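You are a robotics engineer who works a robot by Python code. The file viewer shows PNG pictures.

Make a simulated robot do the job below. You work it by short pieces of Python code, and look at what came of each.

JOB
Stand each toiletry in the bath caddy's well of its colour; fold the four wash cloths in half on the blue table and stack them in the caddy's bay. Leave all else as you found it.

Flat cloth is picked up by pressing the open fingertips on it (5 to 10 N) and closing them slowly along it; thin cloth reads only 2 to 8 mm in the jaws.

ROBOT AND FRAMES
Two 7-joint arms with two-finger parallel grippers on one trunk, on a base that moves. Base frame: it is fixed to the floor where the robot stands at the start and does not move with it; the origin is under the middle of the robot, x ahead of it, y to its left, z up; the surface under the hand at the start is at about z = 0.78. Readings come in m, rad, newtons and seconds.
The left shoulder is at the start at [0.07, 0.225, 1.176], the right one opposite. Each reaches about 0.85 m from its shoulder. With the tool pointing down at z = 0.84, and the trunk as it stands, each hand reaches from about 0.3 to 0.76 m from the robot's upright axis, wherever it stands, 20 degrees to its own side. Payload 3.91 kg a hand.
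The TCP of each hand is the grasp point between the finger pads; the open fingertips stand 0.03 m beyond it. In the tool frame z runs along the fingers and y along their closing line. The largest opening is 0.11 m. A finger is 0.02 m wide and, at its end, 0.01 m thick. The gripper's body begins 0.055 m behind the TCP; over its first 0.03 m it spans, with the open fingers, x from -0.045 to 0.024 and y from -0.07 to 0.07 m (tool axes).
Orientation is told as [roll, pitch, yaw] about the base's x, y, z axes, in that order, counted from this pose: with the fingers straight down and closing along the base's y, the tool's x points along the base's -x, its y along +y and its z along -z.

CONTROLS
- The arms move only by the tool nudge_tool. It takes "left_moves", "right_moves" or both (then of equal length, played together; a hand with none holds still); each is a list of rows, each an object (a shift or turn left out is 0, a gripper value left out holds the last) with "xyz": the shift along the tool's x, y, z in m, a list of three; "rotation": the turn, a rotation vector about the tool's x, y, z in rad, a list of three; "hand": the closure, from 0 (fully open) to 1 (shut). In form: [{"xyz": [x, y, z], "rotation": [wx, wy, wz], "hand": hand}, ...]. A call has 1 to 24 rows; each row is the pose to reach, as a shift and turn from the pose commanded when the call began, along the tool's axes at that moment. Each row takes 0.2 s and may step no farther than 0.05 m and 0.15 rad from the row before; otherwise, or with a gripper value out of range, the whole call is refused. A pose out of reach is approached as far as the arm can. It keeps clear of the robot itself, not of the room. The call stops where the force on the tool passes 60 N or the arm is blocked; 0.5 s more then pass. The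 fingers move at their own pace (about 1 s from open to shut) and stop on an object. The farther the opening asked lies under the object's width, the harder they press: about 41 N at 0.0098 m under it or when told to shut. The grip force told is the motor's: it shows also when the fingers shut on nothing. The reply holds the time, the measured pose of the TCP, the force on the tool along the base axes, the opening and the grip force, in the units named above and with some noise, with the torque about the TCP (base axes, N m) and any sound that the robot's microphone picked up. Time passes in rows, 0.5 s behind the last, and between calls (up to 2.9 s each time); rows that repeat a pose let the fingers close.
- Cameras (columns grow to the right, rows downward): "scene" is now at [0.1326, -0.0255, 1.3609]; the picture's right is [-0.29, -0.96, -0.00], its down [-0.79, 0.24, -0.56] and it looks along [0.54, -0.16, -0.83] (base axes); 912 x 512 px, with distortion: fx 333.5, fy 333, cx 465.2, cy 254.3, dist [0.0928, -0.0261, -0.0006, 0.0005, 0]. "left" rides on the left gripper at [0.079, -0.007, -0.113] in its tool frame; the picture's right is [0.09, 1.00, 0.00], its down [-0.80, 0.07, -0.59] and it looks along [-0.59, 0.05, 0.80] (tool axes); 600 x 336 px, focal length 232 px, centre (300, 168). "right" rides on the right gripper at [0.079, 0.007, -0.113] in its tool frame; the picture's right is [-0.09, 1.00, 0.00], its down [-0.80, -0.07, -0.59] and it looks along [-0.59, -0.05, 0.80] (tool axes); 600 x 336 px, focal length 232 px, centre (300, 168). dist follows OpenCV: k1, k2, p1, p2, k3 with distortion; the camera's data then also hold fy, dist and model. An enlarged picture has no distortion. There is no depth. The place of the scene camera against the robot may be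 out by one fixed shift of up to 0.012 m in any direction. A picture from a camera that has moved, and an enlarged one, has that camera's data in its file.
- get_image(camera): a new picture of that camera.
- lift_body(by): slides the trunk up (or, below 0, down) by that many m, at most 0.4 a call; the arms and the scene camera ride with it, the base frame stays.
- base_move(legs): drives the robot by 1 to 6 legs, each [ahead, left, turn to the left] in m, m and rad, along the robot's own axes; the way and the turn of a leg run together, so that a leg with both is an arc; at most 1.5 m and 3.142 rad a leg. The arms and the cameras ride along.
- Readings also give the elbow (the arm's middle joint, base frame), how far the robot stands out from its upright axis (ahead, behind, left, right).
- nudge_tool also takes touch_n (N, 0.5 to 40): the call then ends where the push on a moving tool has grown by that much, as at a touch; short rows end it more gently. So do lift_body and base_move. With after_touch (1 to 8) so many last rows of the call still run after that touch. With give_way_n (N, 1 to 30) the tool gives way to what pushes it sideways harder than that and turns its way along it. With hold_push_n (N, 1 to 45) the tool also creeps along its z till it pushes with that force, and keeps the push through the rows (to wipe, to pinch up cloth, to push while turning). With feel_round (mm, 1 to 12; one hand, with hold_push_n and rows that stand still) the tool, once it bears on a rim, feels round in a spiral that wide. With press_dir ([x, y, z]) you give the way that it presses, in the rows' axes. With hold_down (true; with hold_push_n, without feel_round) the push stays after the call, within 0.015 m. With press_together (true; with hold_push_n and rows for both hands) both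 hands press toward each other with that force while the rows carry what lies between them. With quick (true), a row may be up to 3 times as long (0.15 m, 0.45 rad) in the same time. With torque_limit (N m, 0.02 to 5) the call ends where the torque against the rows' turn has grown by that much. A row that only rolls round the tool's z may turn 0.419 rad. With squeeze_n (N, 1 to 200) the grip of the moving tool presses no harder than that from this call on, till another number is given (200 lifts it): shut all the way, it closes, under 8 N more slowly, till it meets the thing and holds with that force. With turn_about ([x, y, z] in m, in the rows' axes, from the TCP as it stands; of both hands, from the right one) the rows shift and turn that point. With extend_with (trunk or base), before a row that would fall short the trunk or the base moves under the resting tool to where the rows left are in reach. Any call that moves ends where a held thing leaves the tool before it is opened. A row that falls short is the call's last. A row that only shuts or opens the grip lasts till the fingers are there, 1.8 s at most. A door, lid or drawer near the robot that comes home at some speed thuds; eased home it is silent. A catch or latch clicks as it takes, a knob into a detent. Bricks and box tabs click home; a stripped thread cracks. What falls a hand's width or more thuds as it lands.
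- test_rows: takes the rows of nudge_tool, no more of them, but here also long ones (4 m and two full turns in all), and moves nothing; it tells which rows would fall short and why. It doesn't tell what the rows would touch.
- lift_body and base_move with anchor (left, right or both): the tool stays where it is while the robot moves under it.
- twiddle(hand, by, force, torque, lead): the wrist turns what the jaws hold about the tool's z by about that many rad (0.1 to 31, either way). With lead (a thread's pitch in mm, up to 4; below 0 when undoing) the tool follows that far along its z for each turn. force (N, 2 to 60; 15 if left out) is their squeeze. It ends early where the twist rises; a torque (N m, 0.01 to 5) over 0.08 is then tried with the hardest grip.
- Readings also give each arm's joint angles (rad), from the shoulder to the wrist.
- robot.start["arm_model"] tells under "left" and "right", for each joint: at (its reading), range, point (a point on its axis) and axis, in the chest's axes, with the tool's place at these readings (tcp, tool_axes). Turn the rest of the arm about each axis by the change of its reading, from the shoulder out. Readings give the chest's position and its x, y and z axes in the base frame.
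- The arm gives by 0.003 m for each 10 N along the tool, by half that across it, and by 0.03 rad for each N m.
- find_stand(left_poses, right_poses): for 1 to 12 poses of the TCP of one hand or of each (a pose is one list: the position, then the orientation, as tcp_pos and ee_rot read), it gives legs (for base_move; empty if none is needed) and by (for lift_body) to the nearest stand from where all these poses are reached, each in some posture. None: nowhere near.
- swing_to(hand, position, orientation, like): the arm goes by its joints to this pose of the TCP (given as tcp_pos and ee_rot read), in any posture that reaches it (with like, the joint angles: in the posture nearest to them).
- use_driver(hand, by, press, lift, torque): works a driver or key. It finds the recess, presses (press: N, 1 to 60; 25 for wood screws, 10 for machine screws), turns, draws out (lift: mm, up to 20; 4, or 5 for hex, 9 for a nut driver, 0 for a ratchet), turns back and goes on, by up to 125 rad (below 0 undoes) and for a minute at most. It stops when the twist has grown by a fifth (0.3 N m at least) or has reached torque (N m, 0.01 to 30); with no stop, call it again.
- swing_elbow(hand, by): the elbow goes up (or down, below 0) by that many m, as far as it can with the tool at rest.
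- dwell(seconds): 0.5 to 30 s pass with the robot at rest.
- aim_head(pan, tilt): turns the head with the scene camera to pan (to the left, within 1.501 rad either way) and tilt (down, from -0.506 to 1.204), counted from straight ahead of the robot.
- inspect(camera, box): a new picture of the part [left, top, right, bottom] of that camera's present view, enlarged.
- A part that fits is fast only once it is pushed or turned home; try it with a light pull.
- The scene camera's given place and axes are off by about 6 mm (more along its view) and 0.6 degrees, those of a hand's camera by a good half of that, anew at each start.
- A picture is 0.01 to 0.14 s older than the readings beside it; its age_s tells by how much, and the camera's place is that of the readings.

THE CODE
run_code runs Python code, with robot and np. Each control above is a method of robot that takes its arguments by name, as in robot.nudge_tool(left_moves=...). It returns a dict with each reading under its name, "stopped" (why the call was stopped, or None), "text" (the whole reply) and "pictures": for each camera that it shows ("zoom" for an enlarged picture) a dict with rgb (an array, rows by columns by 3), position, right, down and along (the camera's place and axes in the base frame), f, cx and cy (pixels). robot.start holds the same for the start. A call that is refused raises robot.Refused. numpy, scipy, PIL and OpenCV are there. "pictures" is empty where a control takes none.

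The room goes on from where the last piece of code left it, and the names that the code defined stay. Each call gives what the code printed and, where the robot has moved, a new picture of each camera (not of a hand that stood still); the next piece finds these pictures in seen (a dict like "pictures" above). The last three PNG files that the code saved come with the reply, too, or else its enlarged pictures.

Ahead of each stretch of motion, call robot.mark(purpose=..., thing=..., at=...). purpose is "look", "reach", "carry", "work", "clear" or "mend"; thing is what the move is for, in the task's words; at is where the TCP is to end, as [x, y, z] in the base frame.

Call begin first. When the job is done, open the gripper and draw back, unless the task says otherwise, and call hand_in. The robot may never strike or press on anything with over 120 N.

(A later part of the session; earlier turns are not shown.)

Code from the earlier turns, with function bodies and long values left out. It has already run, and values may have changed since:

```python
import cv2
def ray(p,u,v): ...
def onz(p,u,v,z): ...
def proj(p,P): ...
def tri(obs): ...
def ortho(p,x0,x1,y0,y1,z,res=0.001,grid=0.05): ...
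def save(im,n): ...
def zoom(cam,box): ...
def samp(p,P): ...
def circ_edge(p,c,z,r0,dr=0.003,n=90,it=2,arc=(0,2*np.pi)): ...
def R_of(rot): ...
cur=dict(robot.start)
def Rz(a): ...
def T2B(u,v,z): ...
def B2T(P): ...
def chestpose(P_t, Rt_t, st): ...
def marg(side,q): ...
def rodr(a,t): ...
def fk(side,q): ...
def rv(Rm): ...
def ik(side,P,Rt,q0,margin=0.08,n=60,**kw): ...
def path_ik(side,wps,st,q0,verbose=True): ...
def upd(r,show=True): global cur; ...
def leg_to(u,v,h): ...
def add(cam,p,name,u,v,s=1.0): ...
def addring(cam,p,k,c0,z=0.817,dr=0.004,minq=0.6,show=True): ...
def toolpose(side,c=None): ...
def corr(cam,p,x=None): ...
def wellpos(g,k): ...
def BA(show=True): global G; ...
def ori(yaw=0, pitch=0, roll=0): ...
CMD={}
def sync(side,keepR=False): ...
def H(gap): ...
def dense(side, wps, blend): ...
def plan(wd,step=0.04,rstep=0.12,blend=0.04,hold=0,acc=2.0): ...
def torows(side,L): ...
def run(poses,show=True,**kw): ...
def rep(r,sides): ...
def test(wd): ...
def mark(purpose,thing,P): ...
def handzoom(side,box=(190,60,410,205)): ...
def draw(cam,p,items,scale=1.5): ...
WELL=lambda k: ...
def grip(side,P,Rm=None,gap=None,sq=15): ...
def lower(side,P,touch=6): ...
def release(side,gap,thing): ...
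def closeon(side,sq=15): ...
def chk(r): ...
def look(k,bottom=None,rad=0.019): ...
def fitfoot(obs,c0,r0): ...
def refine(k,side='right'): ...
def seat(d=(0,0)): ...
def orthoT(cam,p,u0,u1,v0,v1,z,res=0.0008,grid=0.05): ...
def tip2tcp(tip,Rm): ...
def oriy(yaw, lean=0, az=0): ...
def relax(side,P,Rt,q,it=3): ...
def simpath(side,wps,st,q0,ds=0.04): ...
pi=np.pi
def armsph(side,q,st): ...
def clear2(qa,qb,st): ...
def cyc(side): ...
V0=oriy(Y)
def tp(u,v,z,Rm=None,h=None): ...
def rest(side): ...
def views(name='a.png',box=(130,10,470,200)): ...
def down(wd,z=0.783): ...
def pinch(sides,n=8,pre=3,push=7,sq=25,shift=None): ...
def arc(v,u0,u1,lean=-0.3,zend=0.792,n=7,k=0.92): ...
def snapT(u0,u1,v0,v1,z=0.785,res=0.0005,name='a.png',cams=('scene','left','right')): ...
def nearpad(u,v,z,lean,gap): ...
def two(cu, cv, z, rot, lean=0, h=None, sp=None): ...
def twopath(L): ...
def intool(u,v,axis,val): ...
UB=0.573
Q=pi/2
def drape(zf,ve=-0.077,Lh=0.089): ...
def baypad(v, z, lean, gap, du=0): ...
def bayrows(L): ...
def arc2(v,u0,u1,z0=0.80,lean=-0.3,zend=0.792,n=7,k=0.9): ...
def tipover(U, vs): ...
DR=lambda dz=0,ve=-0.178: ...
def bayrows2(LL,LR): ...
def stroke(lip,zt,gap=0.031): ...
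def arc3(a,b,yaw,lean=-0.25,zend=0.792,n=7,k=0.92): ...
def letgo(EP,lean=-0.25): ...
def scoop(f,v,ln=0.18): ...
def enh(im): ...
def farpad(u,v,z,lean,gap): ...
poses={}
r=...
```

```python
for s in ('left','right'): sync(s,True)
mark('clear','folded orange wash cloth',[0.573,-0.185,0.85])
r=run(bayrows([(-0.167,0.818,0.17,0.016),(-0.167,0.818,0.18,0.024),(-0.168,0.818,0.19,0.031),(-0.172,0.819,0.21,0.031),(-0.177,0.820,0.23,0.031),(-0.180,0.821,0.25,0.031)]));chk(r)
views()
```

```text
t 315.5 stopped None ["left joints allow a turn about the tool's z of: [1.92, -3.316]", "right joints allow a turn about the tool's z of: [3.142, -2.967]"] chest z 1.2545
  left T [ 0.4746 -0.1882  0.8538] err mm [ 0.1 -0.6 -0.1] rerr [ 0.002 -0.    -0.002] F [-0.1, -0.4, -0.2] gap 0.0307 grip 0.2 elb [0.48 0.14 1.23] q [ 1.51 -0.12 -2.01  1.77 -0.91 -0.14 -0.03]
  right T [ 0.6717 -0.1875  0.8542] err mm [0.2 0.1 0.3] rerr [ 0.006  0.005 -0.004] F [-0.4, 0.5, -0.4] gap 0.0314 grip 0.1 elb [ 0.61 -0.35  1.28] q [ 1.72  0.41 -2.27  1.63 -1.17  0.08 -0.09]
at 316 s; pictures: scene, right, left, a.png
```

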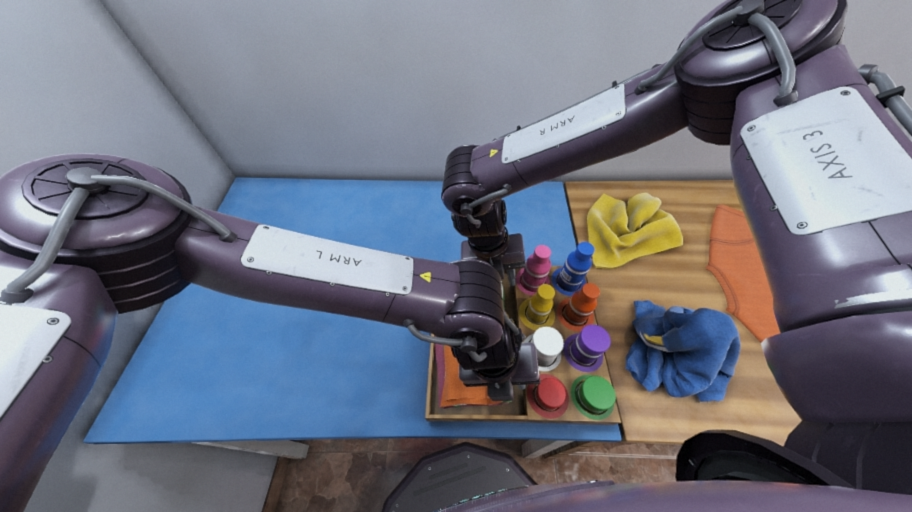

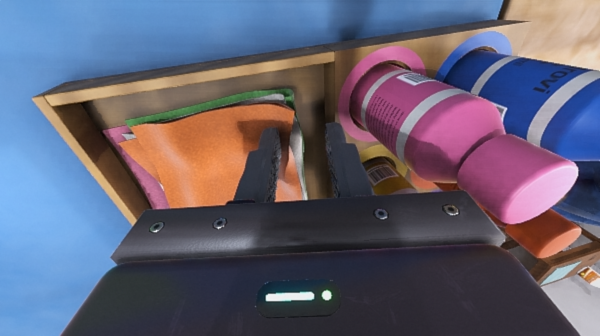

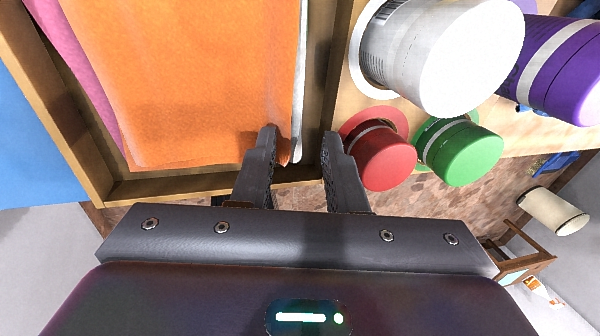

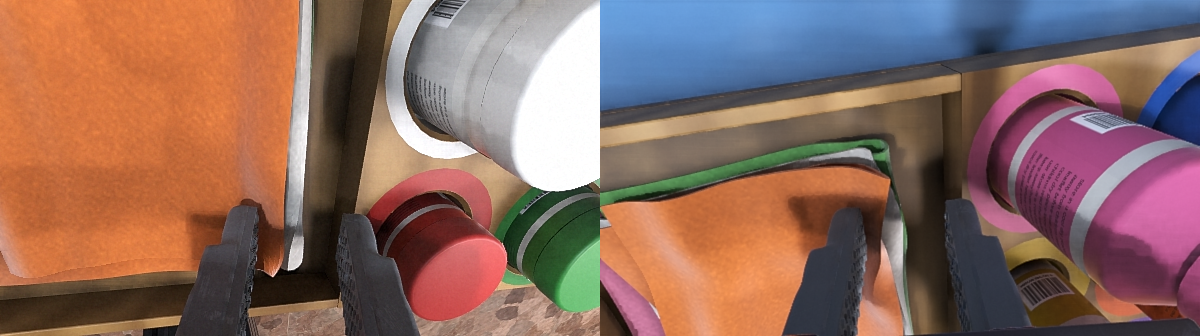

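```python
mark('clear','bath caddy',[0.60,0.05,1.0])
wd={'left':[tp(0.4745,-0.19,0.852,oriy(pi,0.24,-pi/2)),tp(0.476,-0.10,0.91,oriy(pi,0.1,-pi/2),H(0.05)),tp(0.48,0.10,0.96,oriy(pi),0.0)],
    'right':[tp(0.6715,-0.19,0.852,oriy(pi,0.24,-pi/2)),tp(0.68,-0.11,0.91,oriy(pi,0.1,-pi/2),H(0.05)),tp(0.71,-0.04,0.98,oriy(pi),0.0)]}
r=run(plan(wd,step=0.035,blend=0.03,hold=2));chk(r)
save(zoom('scene',(400,225,660,435))['rgb'],'a.png')
_=snapT(0.40,0.75,-0.39,-0.02,z=0.812,res=0.0006,name='b.png',cams=('scene','left','right'))
```

```text
t 319.4 stopped None ["left joints allow a turn about the tool's z of: [2.793, -3.316]", "right joints allow a turn about the tool's z of: [3.142, -3.142]"] chest z 1.2556
  left T [0.4807 0.0993 0.99  ] err mm [ 0.7 -0.7 -0. ] rerr [-0.003 -0.003 -0.002] F [-0.6, -0.6, 0.9] gap 0.108 grip 0.1 elb [0.35 0.34 1.35] q [ 1.99  0.69 -2.02  2.27 -1.23  0.13 -0.34]
  right T [ 0.7102 -0.0409  1.01  ] err mm [ 0.2 -0.9 -0. ] rerr [ 0.002 -0.004 -0.   ] F [-1.3, 1.0, 0.1] gap 0.1099 grip 0.1 elb [ 0.6  -0.31  1.34] q [ 1.9   0.27 -2.    1.44 -1.28  0.35 -0.12]
at 319 s; pictures: scene, right, left, a.png, b.png
```

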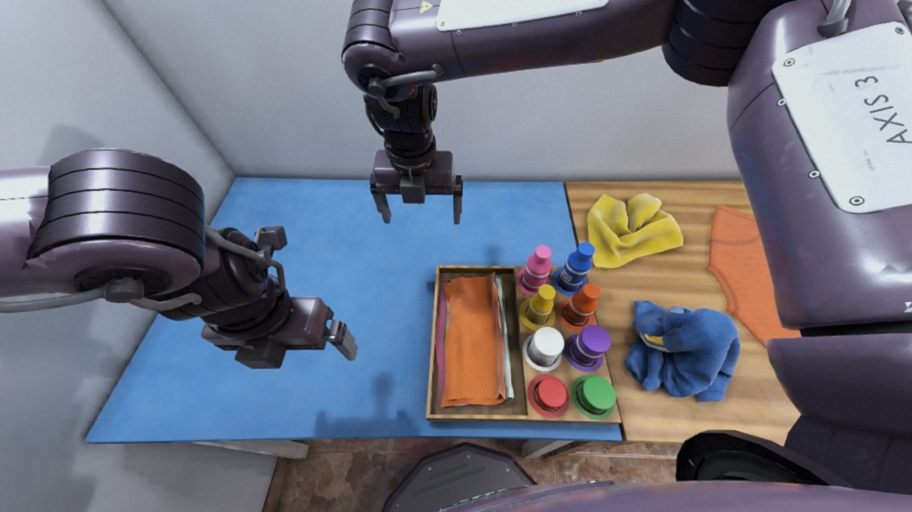

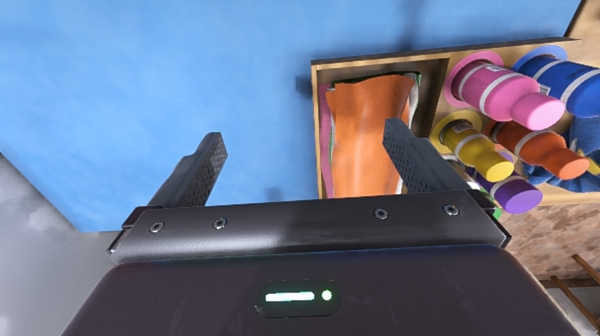

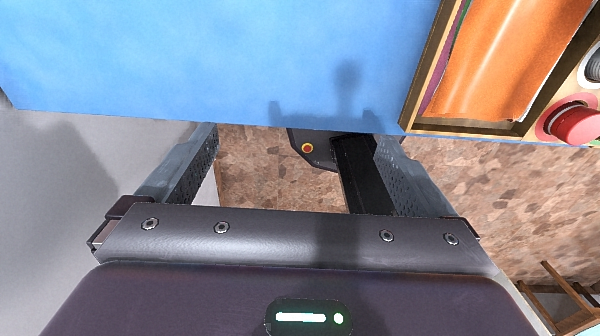

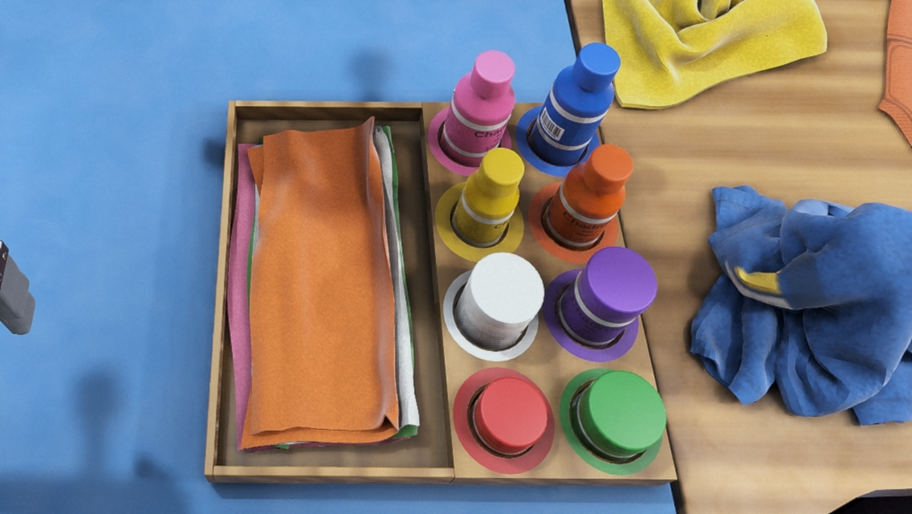

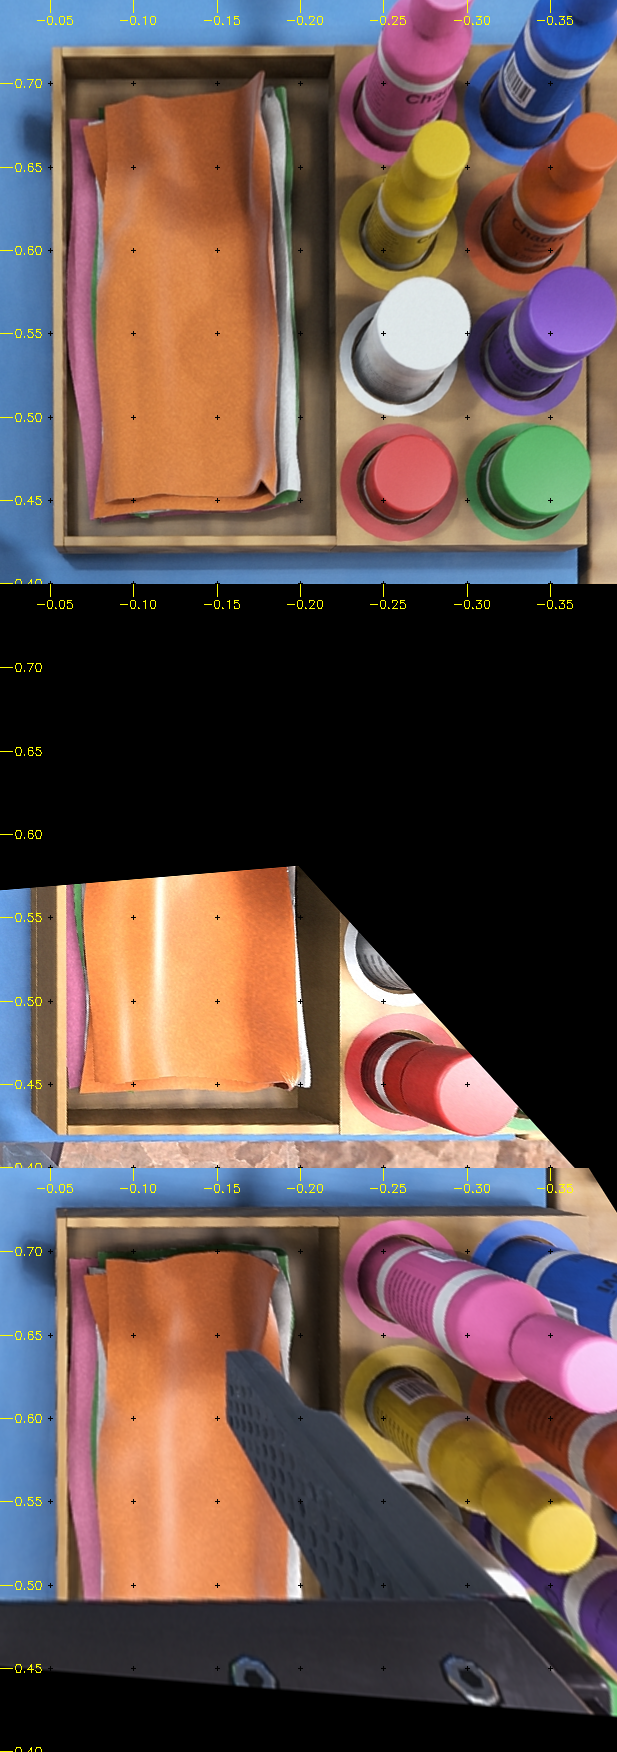

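```python
zs1=zoom('scene',(435,262,525,320));zs2=zoom('scene',(435,365,525,420))
zr=zoom('right',(310,55,440,135));zl=zoom('left',(410,50,560,140))
save(np.vstack([zs1['rgb'],zs2['rgb']]),'a.png')
save(cv2.resize(np.hstack([zr['rgb'],zl['rgb']]),None,fx=1.3,fy=1.3,interpolation=cv2.INTER_CUBIC),'b.png')
```

```text
at 319 s; pictures: a.png, b.png
```

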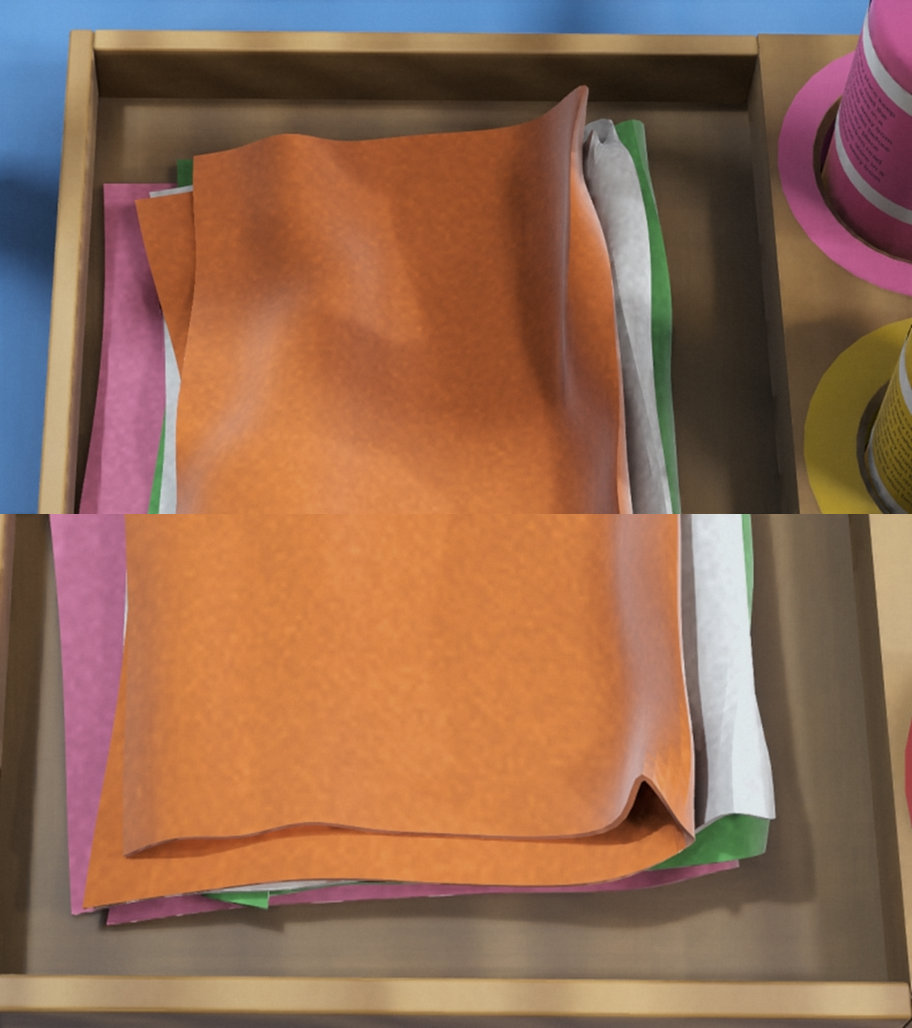

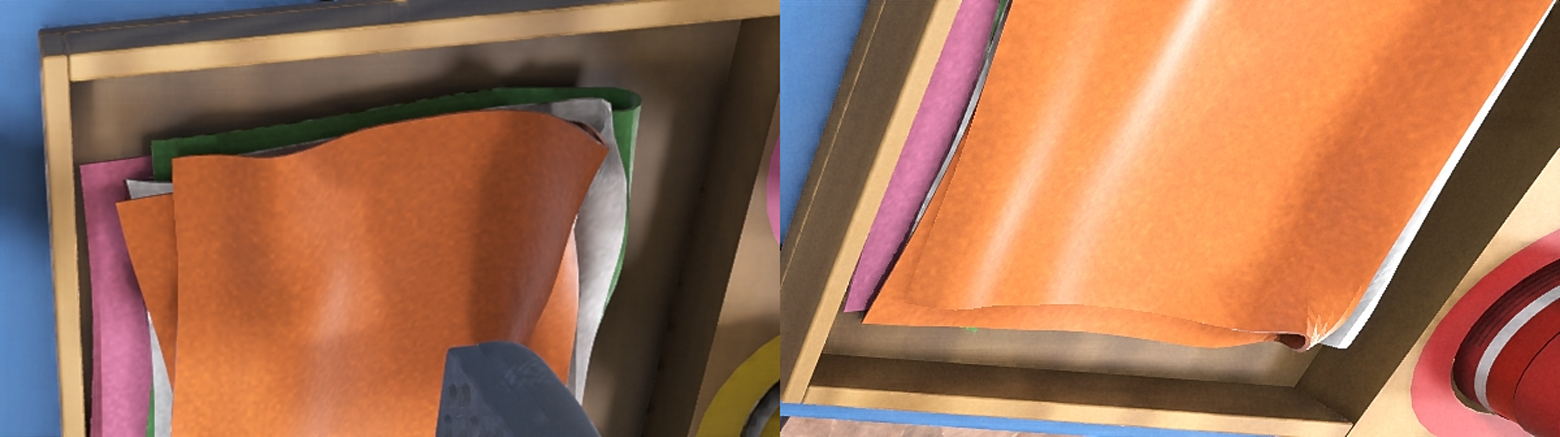

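Request:
hand_in()

```text
Handed in.
```

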